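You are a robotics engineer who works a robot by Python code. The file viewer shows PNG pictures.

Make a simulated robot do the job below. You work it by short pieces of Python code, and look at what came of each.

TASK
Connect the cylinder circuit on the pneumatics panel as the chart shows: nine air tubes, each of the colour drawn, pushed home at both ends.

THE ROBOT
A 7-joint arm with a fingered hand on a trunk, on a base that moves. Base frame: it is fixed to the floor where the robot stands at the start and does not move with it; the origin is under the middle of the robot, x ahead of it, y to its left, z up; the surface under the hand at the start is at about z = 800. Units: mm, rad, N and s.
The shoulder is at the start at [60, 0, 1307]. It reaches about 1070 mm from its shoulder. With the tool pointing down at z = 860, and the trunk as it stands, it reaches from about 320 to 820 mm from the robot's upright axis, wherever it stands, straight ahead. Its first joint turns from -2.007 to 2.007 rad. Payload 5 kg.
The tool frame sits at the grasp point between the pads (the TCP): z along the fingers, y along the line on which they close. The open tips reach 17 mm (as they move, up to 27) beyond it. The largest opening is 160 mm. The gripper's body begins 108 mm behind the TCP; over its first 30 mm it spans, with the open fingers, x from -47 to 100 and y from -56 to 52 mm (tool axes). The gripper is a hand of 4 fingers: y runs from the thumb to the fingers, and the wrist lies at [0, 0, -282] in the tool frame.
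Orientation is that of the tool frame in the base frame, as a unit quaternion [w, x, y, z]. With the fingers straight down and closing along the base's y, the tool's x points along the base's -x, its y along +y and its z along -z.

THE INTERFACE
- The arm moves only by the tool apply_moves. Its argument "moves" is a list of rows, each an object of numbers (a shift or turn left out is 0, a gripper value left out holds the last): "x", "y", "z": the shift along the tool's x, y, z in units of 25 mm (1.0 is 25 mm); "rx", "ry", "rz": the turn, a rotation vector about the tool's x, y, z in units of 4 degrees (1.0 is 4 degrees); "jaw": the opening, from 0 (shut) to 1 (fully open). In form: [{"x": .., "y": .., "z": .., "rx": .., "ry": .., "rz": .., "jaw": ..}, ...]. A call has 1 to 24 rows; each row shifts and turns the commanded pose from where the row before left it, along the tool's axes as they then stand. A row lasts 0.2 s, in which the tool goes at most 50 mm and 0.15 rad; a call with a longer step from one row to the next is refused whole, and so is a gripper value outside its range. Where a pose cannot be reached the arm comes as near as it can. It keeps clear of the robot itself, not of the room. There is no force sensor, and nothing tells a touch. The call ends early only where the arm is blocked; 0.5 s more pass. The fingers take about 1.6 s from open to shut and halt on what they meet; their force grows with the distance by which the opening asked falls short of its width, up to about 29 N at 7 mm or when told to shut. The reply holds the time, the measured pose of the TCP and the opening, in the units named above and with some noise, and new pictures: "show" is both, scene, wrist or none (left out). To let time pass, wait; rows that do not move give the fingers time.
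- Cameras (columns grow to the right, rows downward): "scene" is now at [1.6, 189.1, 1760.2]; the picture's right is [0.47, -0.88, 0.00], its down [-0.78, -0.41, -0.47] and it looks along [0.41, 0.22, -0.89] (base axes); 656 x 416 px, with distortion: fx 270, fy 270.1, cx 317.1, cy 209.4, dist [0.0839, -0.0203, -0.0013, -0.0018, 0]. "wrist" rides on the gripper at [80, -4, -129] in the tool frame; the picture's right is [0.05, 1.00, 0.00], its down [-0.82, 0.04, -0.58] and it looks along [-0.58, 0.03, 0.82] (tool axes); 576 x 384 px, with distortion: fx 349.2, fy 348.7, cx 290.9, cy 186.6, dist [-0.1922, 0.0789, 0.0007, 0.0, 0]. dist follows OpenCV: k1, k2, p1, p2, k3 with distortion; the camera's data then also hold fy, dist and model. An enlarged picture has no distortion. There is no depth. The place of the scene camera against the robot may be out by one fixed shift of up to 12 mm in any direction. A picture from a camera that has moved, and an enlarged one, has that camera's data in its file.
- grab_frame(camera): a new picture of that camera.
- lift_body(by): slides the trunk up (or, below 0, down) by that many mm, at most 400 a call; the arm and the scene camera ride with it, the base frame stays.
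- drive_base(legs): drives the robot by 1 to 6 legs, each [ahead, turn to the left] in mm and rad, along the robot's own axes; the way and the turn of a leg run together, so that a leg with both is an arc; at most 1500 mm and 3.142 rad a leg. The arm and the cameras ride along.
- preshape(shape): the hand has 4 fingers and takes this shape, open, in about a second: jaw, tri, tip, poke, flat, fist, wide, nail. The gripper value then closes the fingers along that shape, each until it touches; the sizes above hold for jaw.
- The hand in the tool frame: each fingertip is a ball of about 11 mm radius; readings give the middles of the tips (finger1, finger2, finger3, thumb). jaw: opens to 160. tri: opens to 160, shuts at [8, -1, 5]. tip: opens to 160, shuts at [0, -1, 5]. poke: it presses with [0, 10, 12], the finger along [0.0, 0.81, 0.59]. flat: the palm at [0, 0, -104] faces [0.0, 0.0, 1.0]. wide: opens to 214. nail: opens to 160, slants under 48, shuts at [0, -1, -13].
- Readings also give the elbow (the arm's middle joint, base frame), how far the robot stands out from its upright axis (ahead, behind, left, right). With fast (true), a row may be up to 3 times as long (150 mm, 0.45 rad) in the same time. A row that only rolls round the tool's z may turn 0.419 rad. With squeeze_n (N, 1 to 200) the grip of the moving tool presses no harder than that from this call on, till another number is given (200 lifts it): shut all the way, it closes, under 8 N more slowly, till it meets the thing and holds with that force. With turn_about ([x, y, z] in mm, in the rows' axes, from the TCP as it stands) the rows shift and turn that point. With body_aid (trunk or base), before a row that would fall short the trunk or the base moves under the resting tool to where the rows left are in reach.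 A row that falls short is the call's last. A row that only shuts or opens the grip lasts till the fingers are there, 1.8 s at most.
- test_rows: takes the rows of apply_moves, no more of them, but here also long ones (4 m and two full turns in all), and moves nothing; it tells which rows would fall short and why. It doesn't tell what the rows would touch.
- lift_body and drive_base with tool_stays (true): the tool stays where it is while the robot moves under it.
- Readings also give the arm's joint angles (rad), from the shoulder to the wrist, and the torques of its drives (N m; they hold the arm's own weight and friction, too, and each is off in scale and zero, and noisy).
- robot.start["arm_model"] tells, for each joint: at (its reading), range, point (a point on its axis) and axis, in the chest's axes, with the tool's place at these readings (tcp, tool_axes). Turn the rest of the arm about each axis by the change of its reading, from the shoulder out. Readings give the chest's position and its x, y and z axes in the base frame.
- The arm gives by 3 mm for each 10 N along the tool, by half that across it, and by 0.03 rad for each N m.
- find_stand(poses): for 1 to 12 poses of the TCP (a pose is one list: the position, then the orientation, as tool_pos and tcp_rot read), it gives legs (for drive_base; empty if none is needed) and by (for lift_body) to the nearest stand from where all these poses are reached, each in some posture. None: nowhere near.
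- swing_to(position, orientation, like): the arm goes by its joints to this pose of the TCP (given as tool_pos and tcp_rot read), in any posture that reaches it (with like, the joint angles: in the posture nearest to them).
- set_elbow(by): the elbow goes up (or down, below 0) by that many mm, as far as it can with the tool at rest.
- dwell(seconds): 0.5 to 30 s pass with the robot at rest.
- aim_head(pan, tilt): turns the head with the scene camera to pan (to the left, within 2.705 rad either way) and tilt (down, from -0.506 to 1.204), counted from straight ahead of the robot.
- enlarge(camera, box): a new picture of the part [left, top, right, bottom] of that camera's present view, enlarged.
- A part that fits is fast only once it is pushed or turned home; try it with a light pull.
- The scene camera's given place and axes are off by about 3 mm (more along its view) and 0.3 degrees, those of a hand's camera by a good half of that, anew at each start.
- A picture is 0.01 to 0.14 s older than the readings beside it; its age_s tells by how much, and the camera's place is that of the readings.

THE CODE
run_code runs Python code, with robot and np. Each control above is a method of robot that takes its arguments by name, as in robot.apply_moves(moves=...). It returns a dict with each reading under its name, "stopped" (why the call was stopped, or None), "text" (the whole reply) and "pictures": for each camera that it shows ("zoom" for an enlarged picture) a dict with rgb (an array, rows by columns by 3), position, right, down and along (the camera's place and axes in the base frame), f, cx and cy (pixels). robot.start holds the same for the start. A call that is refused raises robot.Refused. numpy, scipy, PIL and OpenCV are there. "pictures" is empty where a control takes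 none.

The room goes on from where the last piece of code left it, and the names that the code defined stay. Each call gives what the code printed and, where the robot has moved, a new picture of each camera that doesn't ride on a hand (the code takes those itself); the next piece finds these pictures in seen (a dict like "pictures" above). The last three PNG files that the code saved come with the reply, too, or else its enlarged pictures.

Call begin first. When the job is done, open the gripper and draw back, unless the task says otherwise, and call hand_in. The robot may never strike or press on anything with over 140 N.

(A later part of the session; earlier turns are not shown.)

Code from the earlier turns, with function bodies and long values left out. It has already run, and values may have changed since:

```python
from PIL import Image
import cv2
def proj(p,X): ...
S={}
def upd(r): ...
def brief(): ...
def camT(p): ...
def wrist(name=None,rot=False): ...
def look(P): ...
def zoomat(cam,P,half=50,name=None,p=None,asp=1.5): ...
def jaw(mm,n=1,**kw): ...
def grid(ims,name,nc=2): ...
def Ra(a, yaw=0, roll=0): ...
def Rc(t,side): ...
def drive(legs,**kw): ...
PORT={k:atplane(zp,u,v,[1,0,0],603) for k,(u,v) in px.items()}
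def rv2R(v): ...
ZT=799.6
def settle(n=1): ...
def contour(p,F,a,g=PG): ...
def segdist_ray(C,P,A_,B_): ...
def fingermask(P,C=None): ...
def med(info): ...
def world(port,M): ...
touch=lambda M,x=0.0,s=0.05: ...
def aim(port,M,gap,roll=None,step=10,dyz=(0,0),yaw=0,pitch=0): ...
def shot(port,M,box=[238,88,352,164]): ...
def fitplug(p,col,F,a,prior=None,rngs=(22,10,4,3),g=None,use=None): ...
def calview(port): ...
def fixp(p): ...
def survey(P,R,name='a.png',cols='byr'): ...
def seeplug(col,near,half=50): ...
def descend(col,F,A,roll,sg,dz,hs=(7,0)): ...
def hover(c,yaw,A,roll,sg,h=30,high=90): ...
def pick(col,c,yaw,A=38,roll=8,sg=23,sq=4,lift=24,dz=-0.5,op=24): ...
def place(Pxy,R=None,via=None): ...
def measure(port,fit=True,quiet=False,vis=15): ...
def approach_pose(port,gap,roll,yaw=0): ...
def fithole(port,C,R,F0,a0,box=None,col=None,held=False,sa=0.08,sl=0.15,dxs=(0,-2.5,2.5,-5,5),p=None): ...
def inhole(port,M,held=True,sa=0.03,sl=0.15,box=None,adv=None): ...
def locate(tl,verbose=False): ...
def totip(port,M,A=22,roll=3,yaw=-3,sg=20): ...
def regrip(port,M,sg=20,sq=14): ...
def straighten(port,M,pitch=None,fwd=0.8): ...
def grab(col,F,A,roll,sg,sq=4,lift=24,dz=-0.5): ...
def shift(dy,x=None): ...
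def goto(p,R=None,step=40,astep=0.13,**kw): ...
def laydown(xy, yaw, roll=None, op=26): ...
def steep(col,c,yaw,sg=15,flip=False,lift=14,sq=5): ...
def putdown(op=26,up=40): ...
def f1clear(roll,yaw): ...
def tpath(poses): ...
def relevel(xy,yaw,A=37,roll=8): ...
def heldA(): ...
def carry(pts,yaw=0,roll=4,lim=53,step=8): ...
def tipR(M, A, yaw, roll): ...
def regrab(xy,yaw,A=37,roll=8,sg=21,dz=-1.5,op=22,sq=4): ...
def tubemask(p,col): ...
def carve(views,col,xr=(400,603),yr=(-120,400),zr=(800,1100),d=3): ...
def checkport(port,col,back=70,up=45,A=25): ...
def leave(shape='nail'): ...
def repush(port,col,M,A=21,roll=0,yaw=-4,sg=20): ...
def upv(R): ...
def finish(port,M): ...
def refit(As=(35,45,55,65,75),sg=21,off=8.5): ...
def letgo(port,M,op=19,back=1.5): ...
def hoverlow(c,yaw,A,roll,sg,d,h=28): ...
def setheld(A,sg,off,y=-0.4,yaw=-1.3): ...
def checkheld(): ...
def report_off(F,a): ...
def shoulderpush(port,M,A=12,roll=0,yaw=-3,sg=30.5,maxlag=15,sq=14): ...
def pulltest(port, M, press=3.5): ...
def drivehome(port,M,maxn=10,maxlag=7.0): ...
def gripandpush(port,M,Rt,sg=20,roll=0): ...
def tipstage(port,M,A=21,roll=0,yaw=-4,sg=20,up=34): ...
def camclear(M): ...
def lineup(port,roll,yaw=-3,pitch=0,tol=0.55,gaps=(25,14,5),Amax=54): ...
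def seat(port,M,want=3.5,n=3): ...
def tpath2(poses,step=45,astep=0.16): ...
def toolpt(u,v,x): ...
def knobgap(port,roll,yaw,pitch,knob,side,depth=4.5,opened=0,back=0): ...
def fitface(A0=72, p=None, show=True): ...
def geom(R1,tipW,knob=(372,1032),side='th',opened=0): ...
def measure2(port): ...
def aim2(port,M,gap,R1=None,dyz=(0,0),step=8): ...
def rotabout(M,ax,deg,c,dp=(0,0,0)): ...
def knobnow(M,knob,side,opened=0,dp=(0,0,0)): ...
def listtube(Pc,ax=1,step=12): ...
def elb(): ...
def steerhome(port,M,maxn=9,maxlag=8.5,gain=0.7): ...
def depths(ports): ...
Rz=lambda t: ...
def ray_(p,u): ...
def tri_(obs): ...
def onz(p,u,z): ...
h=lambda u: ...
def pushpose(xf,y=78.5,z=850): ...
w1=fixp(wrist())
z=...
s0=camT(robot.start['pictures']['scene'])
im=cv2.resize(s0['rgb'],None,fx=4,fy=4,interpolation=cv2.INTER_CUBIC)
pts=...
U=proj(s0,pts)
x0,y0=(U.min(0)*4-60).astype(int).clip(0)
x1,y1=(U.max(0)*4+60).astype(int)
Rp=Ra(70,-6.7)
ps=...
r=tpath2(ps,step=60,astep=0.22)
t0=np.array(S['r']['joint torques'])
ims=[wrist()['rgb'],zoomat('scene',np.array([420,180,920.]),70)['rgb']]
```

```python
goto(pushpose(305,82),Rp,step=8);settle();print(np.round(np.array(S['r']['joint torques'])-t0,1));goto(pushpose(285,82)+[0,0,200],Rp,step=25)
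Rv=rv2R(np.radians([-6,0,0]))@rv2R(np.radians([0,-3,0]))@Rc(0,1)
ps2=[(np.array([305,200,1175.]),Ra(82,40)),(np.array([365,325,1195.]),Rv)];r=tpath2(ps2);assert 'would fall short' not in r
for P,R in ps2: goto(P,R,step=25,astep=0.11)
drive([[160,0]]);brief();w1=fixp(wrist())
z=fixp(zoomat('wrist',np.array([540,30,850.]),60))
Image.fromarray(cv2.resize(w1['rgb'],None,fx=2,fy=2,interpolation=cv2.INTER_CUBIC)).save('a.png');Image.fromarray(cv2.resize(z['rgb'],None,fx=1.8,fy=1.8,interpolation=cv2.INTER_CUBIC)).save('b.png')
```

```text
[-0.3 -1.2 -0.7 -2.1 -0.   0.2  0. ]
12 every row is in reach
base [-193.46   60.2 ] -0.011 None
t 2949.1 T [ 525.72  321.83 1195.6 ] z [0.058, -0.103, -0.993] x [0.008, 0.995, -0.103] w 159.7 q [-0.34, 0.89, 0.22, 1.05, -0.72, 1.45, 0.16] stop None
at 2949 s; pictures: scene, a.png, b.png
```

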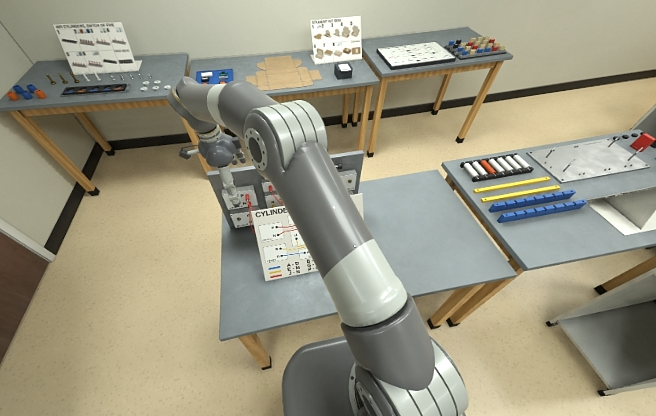

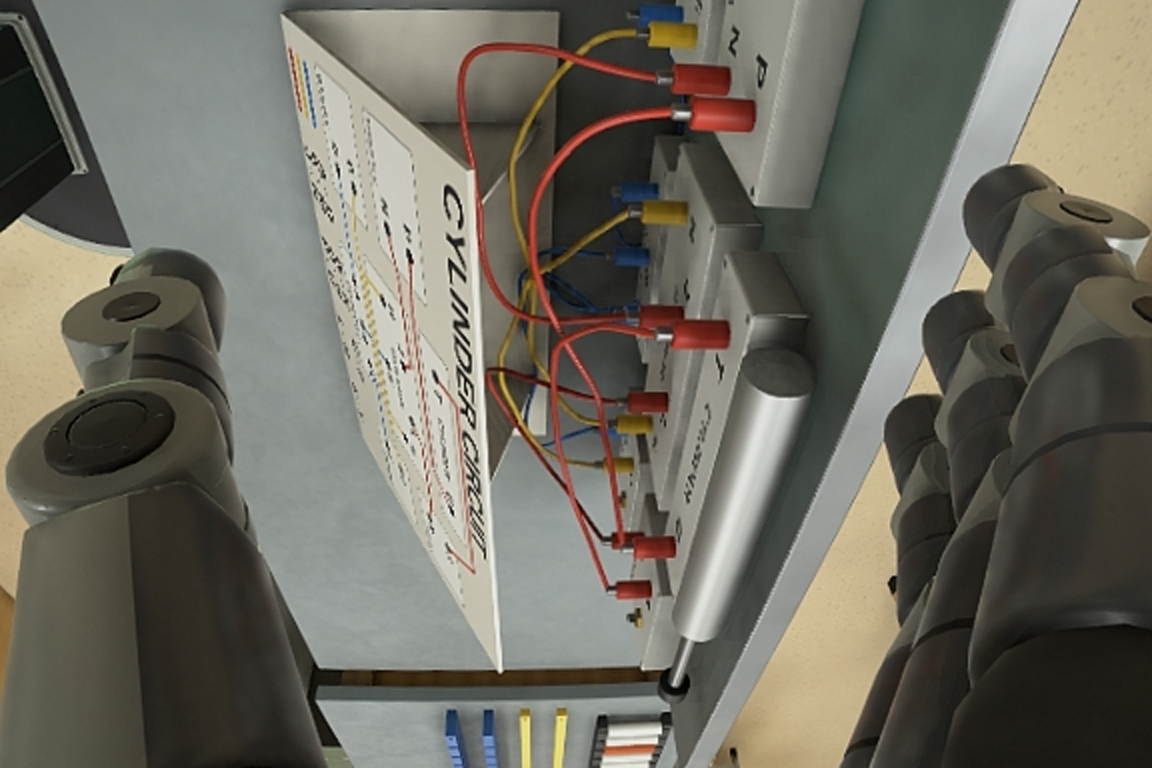

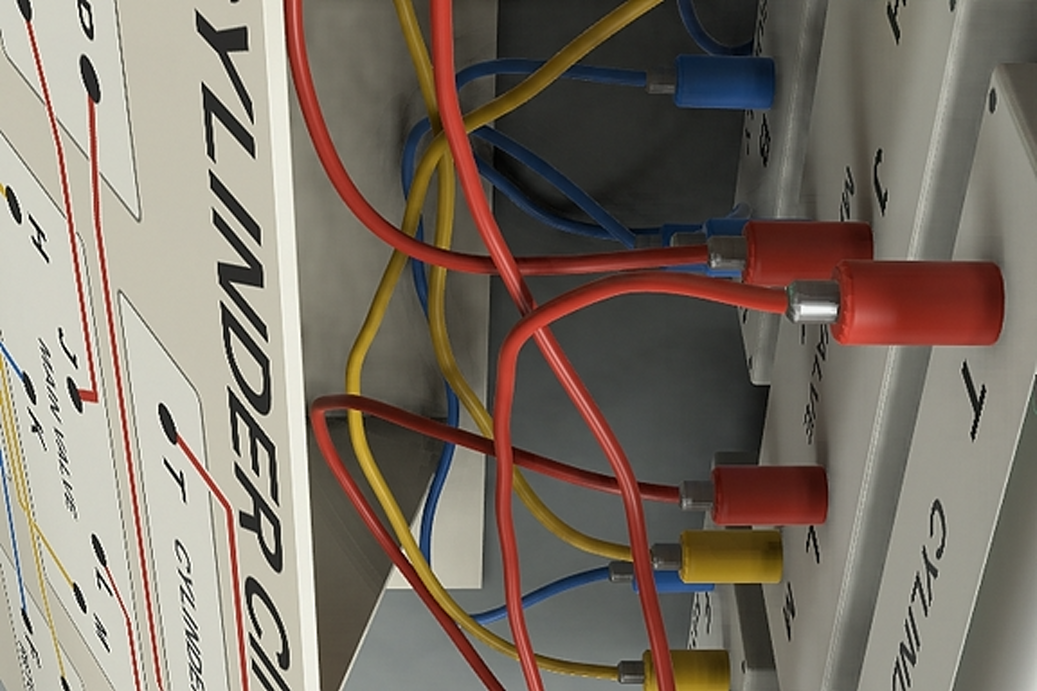

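```python
for nm,u,z in (('foot back left',(560,12),801.5),('foot back right',(545,435),801.5),('front left',(281,11),800.5),('front right',(362,432),800.5),('top left',(470,168),1065),('top right',(501,672),1065)):
    print(nm,onz(w1,h(u),z))
def sidezooms(ports,half=22):
    out=[];w=wrist()
    for p_ in ports:
        z=zoomat('wrist',PORT[p_]+[-10,0,0],half,p=w);im=z['rgb'][:,96:480].copy()
        g=np.clip(im.astype(float)*min(2.2,150/np.percentile(im,75)),0,255).astype(np.uint8);cv2.putText(g,p_,(8,36),0,1.3,(255,255,255),3);out.append(cv2.resize(g,(288,288),interpolation=cv2.INTER_AREA))
    return out
goto([520,250,1200],rv2R(np.radians([8,0,0]))@rv2R(np.radians([0,-4,0]))@Rc(0,1),step=20);settle();brief()
a_=sidezooms('DEPNAHBJT')
goto([520,60,1200],step=20);settle();b_=sidezooms('BKCLMUFGRS');wb=wrist()['rgb']
grid(a_+b_,'a.png',5);Image.fromarray(cv2.resize(wb,None,fx=2,fy=2,interpolation=cv2.INTER_CUBIC)).save('b.png')
```

```text
foot back left [533.23 293.31 801.5 ]
foot back right [ 530.08 -129.47  801.5 ]
front left [338.65 293.76 800.5 ]
front right [ 336.03 -126.4   800.5 ]
top left [ 492.1   295.04 1065.  ]
top right [ 490.52 -128.7  1065.  ]
t 2950.6 T [ 521.06  251.77 1200.5 ] z [0.068, 0.134, -0.989] x [-0.006, 0.991, 0.134] w 159.7 q [-0.04, 0.74, 0.36, 1.34, -0.47, 1.17, 0.04] stop None
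at 2953 s; pictures: scene, a.png, b.png
```

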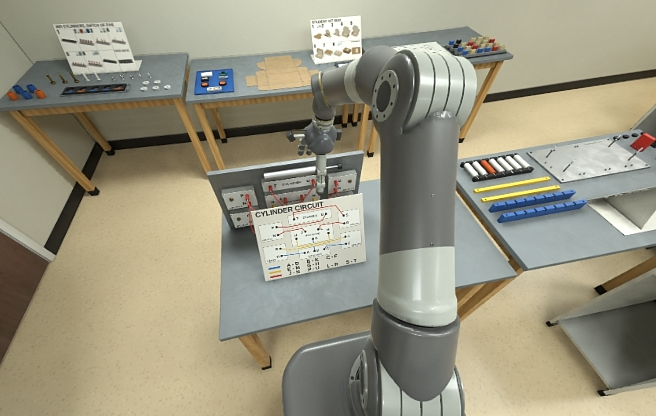

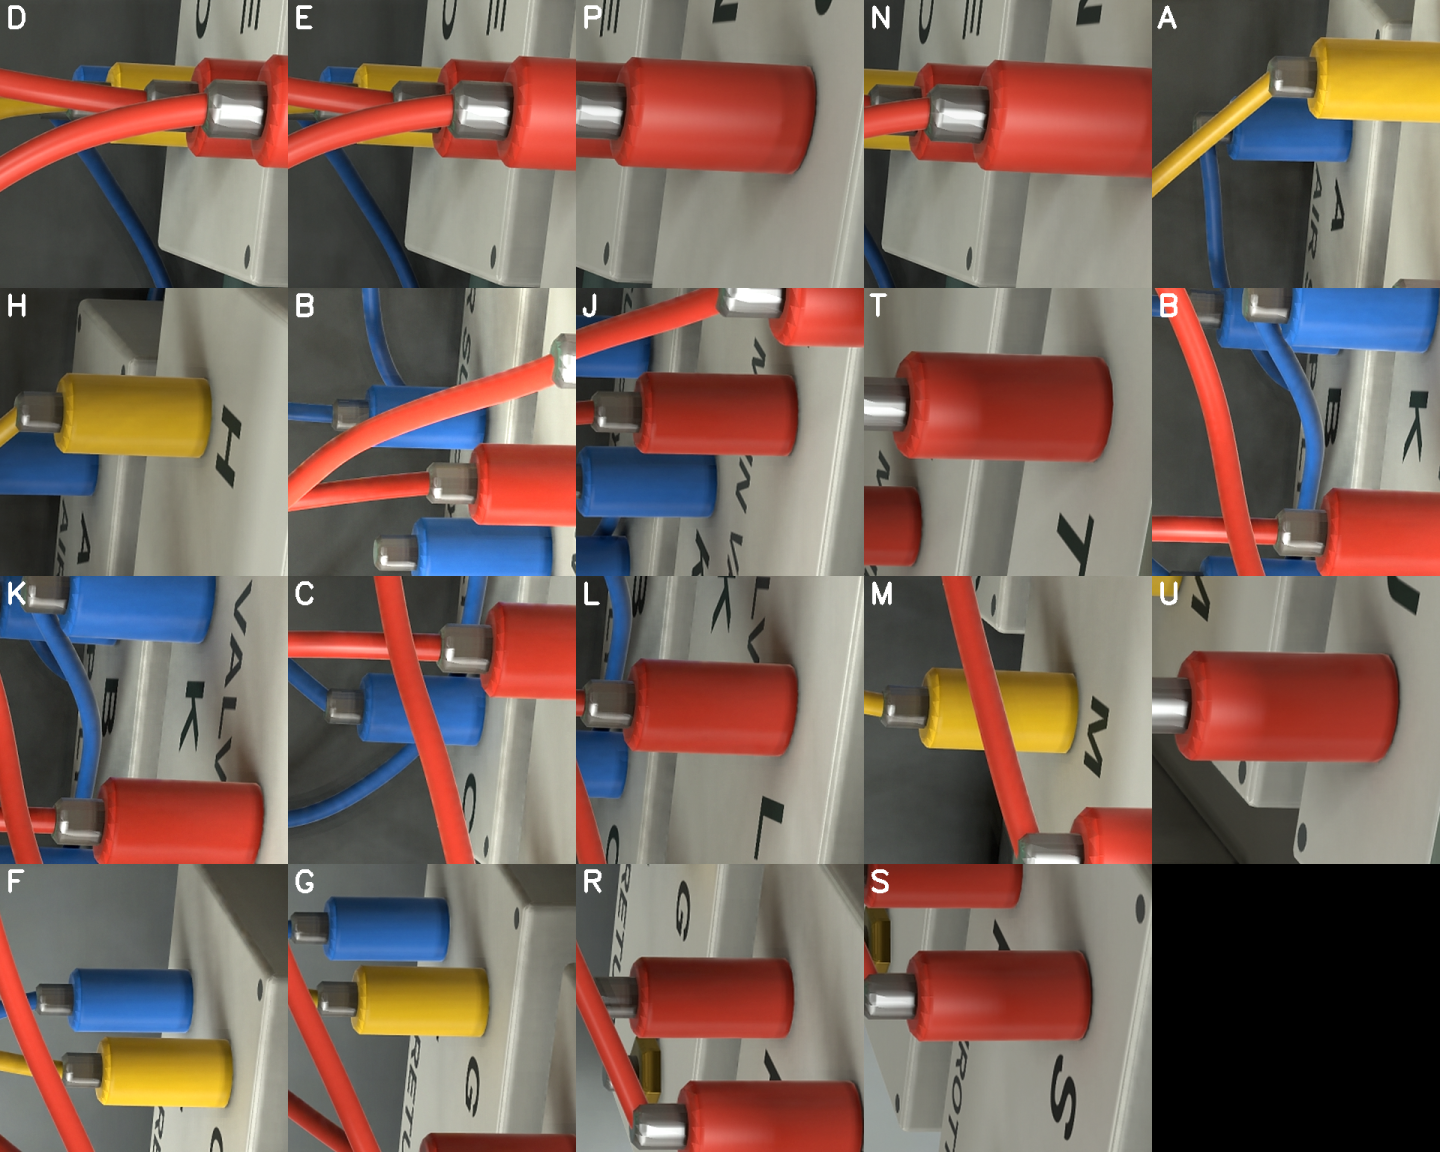

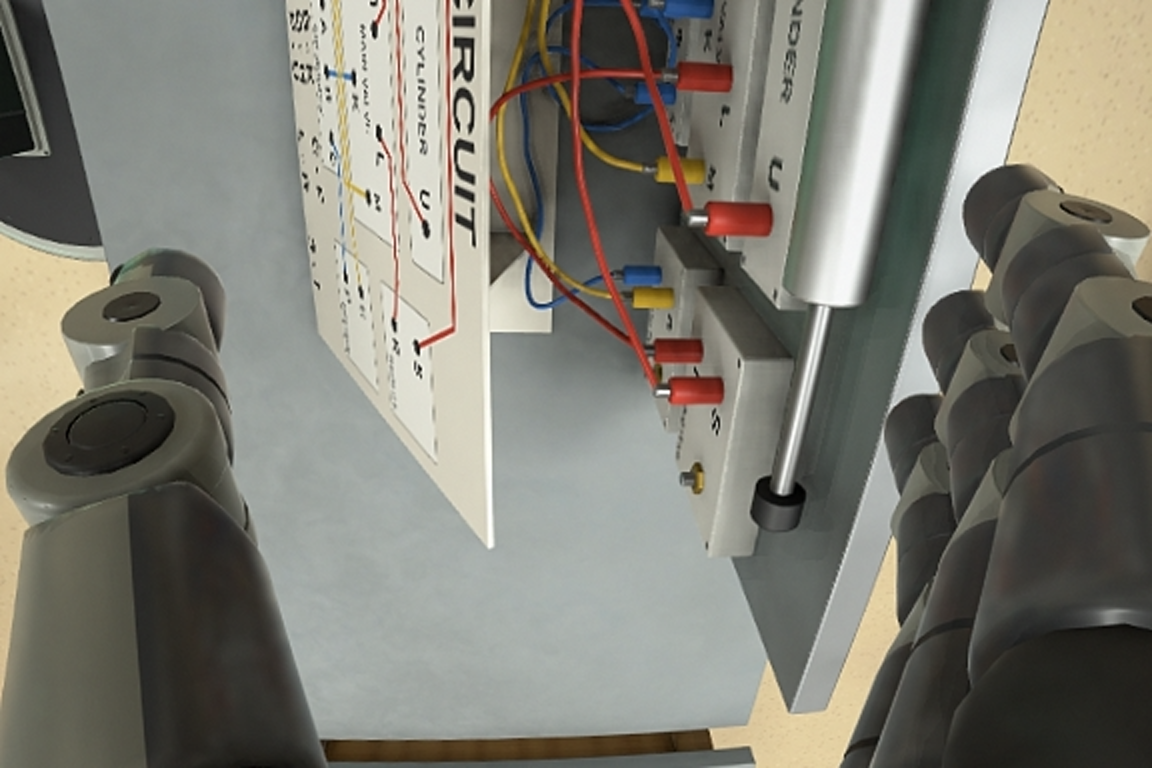

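```python
upd(robot.dwell(seconds=15));DEP={}
o1=depths('CLMUFGRS')
goto([520,210,1200],rv2R(np.radians([2,0,0]))@rv2R(np.radians([0,-4,0]))@Rc(0,1),step=20);settle();o2=depths('HJTKA')
goto([520,345,1195],rv2R(np.radians([0,0,0]))@rv2R(np.radians([0,-4,0]))@Rc(0,1),step=20);settle();o3=depths('DEPNAB')
grid(list(o1.values())+list(o2.values())+list(o3.values()),'a.png',5);w1=fixp(wrist());Image.fromarray(cv2.resize(w1['rgb'],None,fx=2,fy=2,interpolation=cv2.INTER_CUBIC)).save('b.png')
```

```text
marks 14 0.28
  C depth 14.0 edges 48 9 yaw/pitch [ 0.4 -1.3]
  L depth 13.8 edges 65 13 yaw/pitch [ 0.4 -1.4]
  M depth 14.0 edges 55 13 yaw/pitch [-0.4 -0.3]
  U depth 13.8 edges 65 13 yaw/pitch [ 0.6 -0.8]
  F depth 14.0 edges 65 13 yaw/pitch [-0.2 -1.7]
  G depth 14.0 edges 65 13 yaw/pitch [-0.9 -0.8]
  R depth 13.9 edges 65 13 yaw/pitch [-0.4 -1.2]
  S depth 13.6 edges 64 12 yaw/pitch [-0.8 -2.2]
marks 20 0.27
  H depth 13.9 edges 65 13 yaw/pitch [-0.7 -1.9]
  J depth 13.8 edges 65 13 yaw/pitch [-0.6 -0.7]
  T depth 14.2 edges 57 13 yaw/pitch [-0.2  0.9]
  K depth 14.0 edges 64 13 yaw/pitch [-0.1 -0.9]
  A depth 14.0 edges 63 13 yaw/pitch [ 0.2 -0.9]
marks 15 0.3
  D depth 13.9 edges 42 9 yaw/pitch [-0.1 -1.6]
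  E depth 13.8 edges 65 13 yaw/pitch [-0.2 -1.7]
  P depth 13.8 edges 65 13 yaw/pitch [-0.  -0.4]
  N depth 13.8 edges 65 13 yaw/pitch [-0.4 -1.5]
  A depth 13.9 edges 63 13 yaw/pitch [-0.2 -2.5]
  B depth 13.8 edges 61 13 yaw/pitch [-0.8  0.3]
at 2973 s; pictures: scene, a.png, b.png
```

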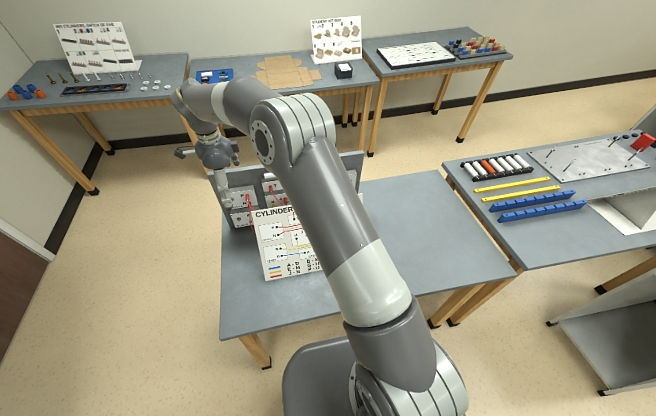

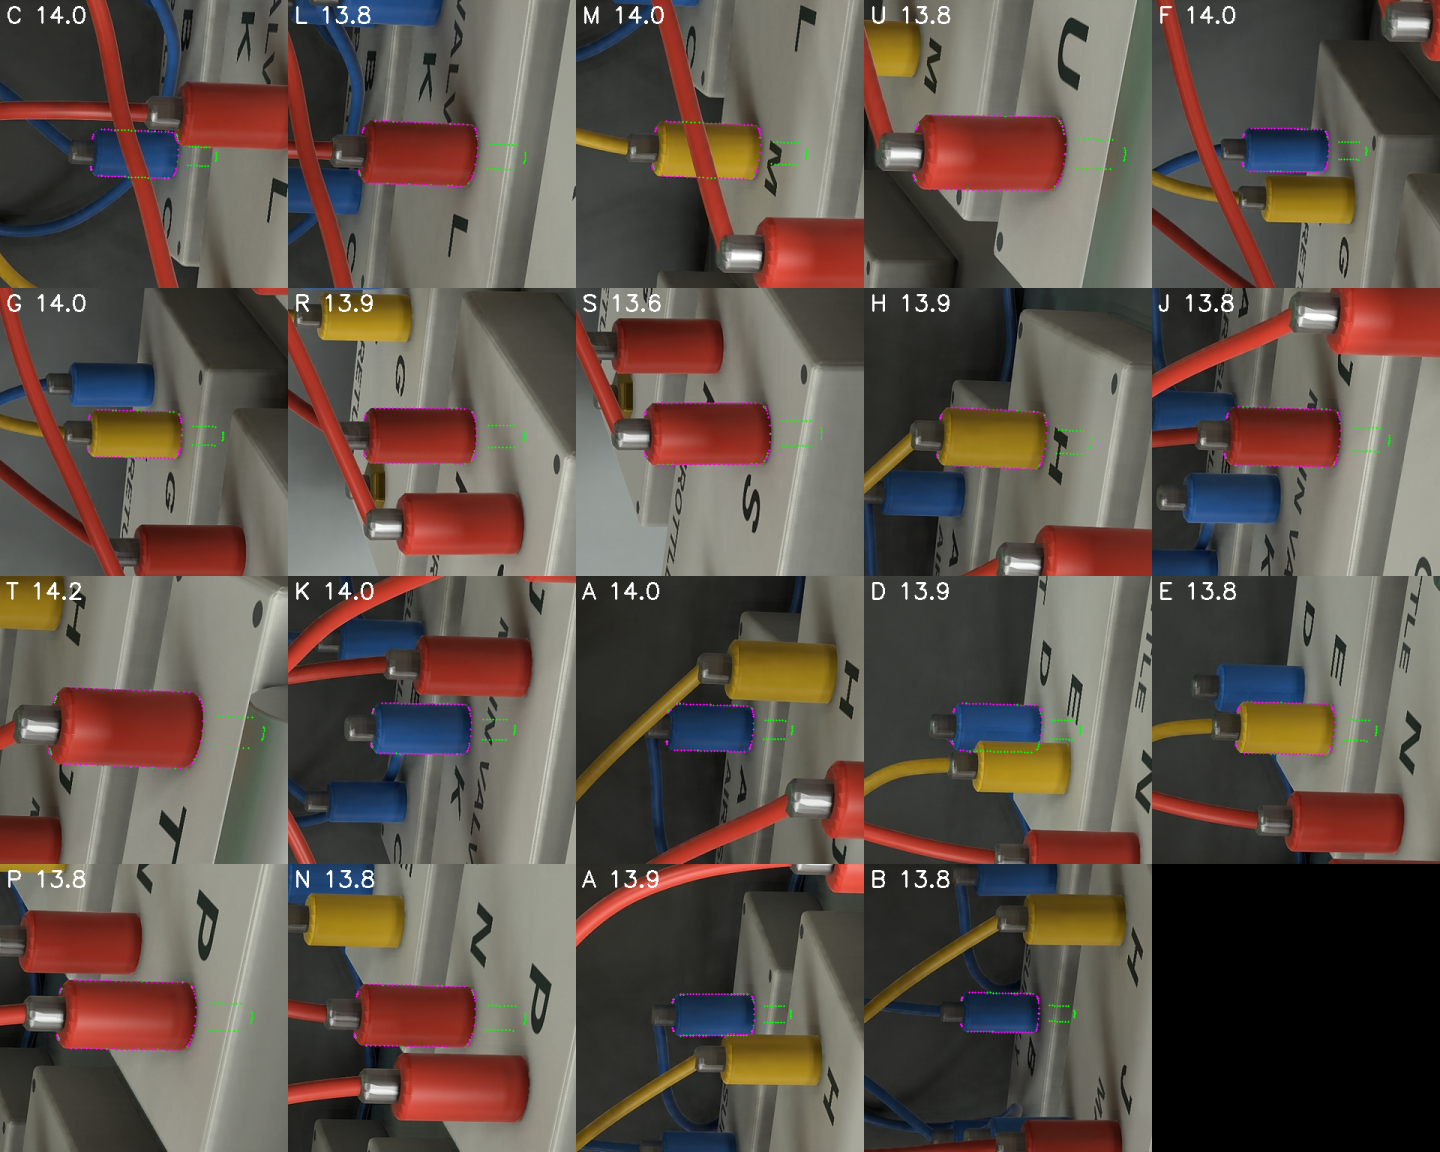

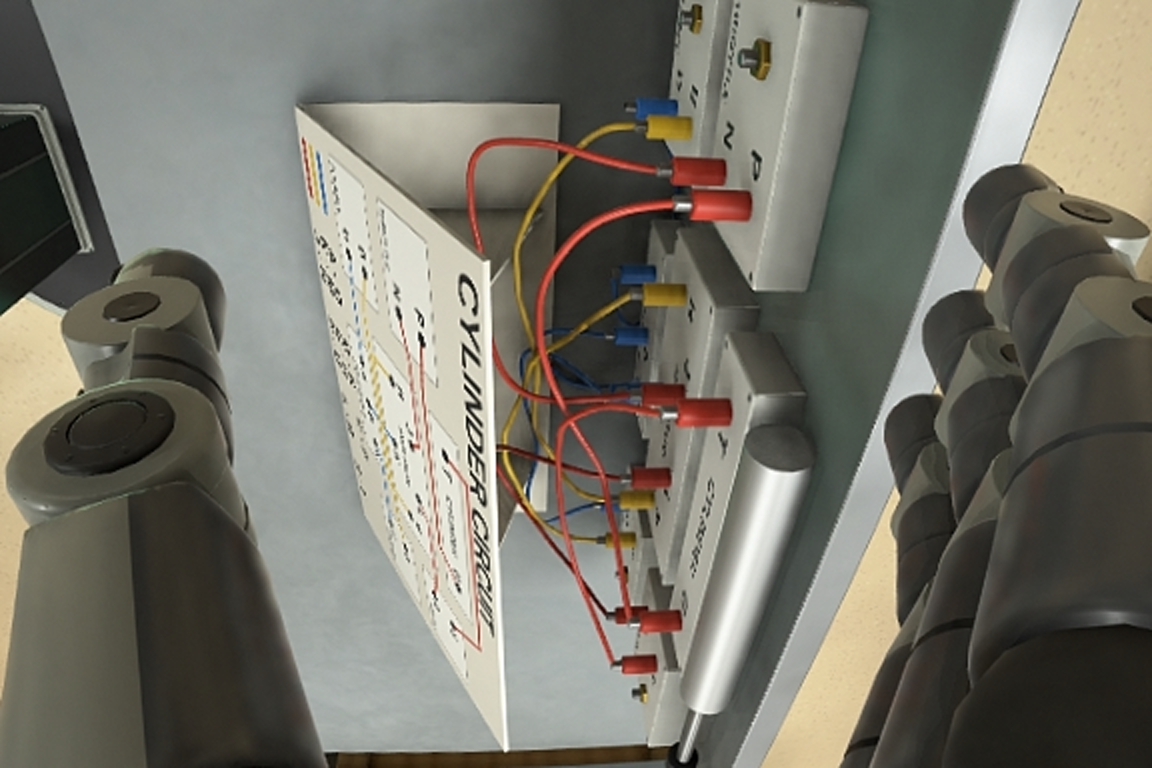

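```python
for nm,u,z in (('foot back left',(560,104),801.5),('front left',(296,105),800.5),('top left',(487,260),1065),('top right',(507,751),1065)):
    print(nm,onz(w1,h(u),z))
goto([440,300,1215],Rc(0,1),step=25);drive([[-220,0]])
r=tpath2([(np.array([130,-230,1215.]),Rc(0,1))])
if 'would fall short' not in r: goto([130,-230,1215],Rc(0,1),step=30)
jaw(160,1,squeeze_n=200);upd(robot.dwell(seconds=3));brief()
sc=look([450,80,920]);z=zoomat('scene',np.array([450,100,940.]),85)
im=cv2.resize(z['rgb'],None,fx=2,fy=2,interpolation=cv2.INTER_CUBIC)
for u in proj(z,np.array([[369,290.4,800],[369,-133.5,800],[520,290.4,1065],[520,-133.5,1065]],float)): cv2.circle(im,(int(u[0]*2+.5),int(u[1]*2+.5)),5,(0,255,0),2)
Image.fromarray(im).save('a.png')
```

```text
foot back left [533.89 293.41 801.5 ]
front left [340.28 292.7  800.5 ]
top left [ 493.08  294.25 1065.  ]
top right [ 491.48 -126.62 1065.  ]
base [-404.01   60.03] -0.007 None
13 every row is in reach
t 2984.0 T [ 133.86 -230.15 1214.6 ] z [-0.0, -0.004, -1.0] x [-0.001, 1.0, -0.004] w 159.7 q [0.64, 0.48, 0.15, 1.7, -0.4, 1.14, -0.78] stop None
at 2985 s; pictures: scene, a.png
```

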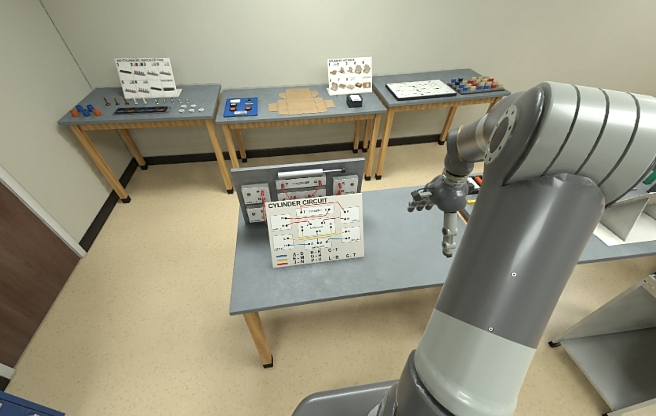

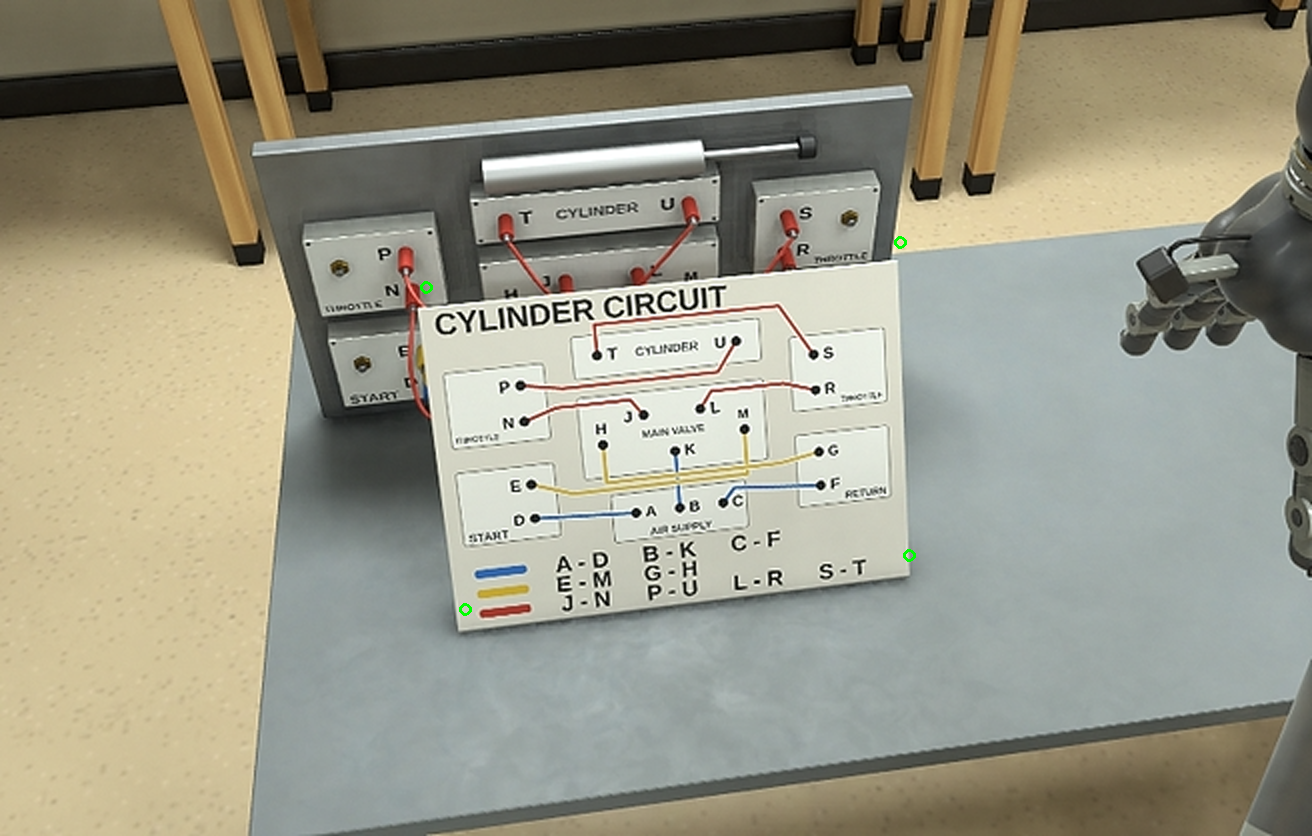

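```python
for u,z_,o_ in (((458,631),800,(369,290.4)),((911,576),800,(369,-133.5)),((418,307),1065,(520,290.4)),((898,261),1065,(520,-133.5))):
    P=onz(z,h(u),z_);print(P,'offset',np.round(P[:2]-o_,1),round(float(np.linalg.norm(P[:2]-o_)),1))
print(S['r']['width'], S['r']['shape'])
```

```text
[345.75 297.83 800.  ] offset [-23.3   7.4] 24.4
[ 345.34 -128.23  800.  ] offset [-23.7   5.3] 24.2
[ 495.96  297.81 1065.  ] offset [-24.    7.4] 25.2
[ 495.33 -124.9  1065.  ] offset [-24.7   8.6] 26.1
159.7 jaw
at 2985 s; pictures: none, as the robot has not moved
```

Request:
hand_in()

```text
Handed in.
```

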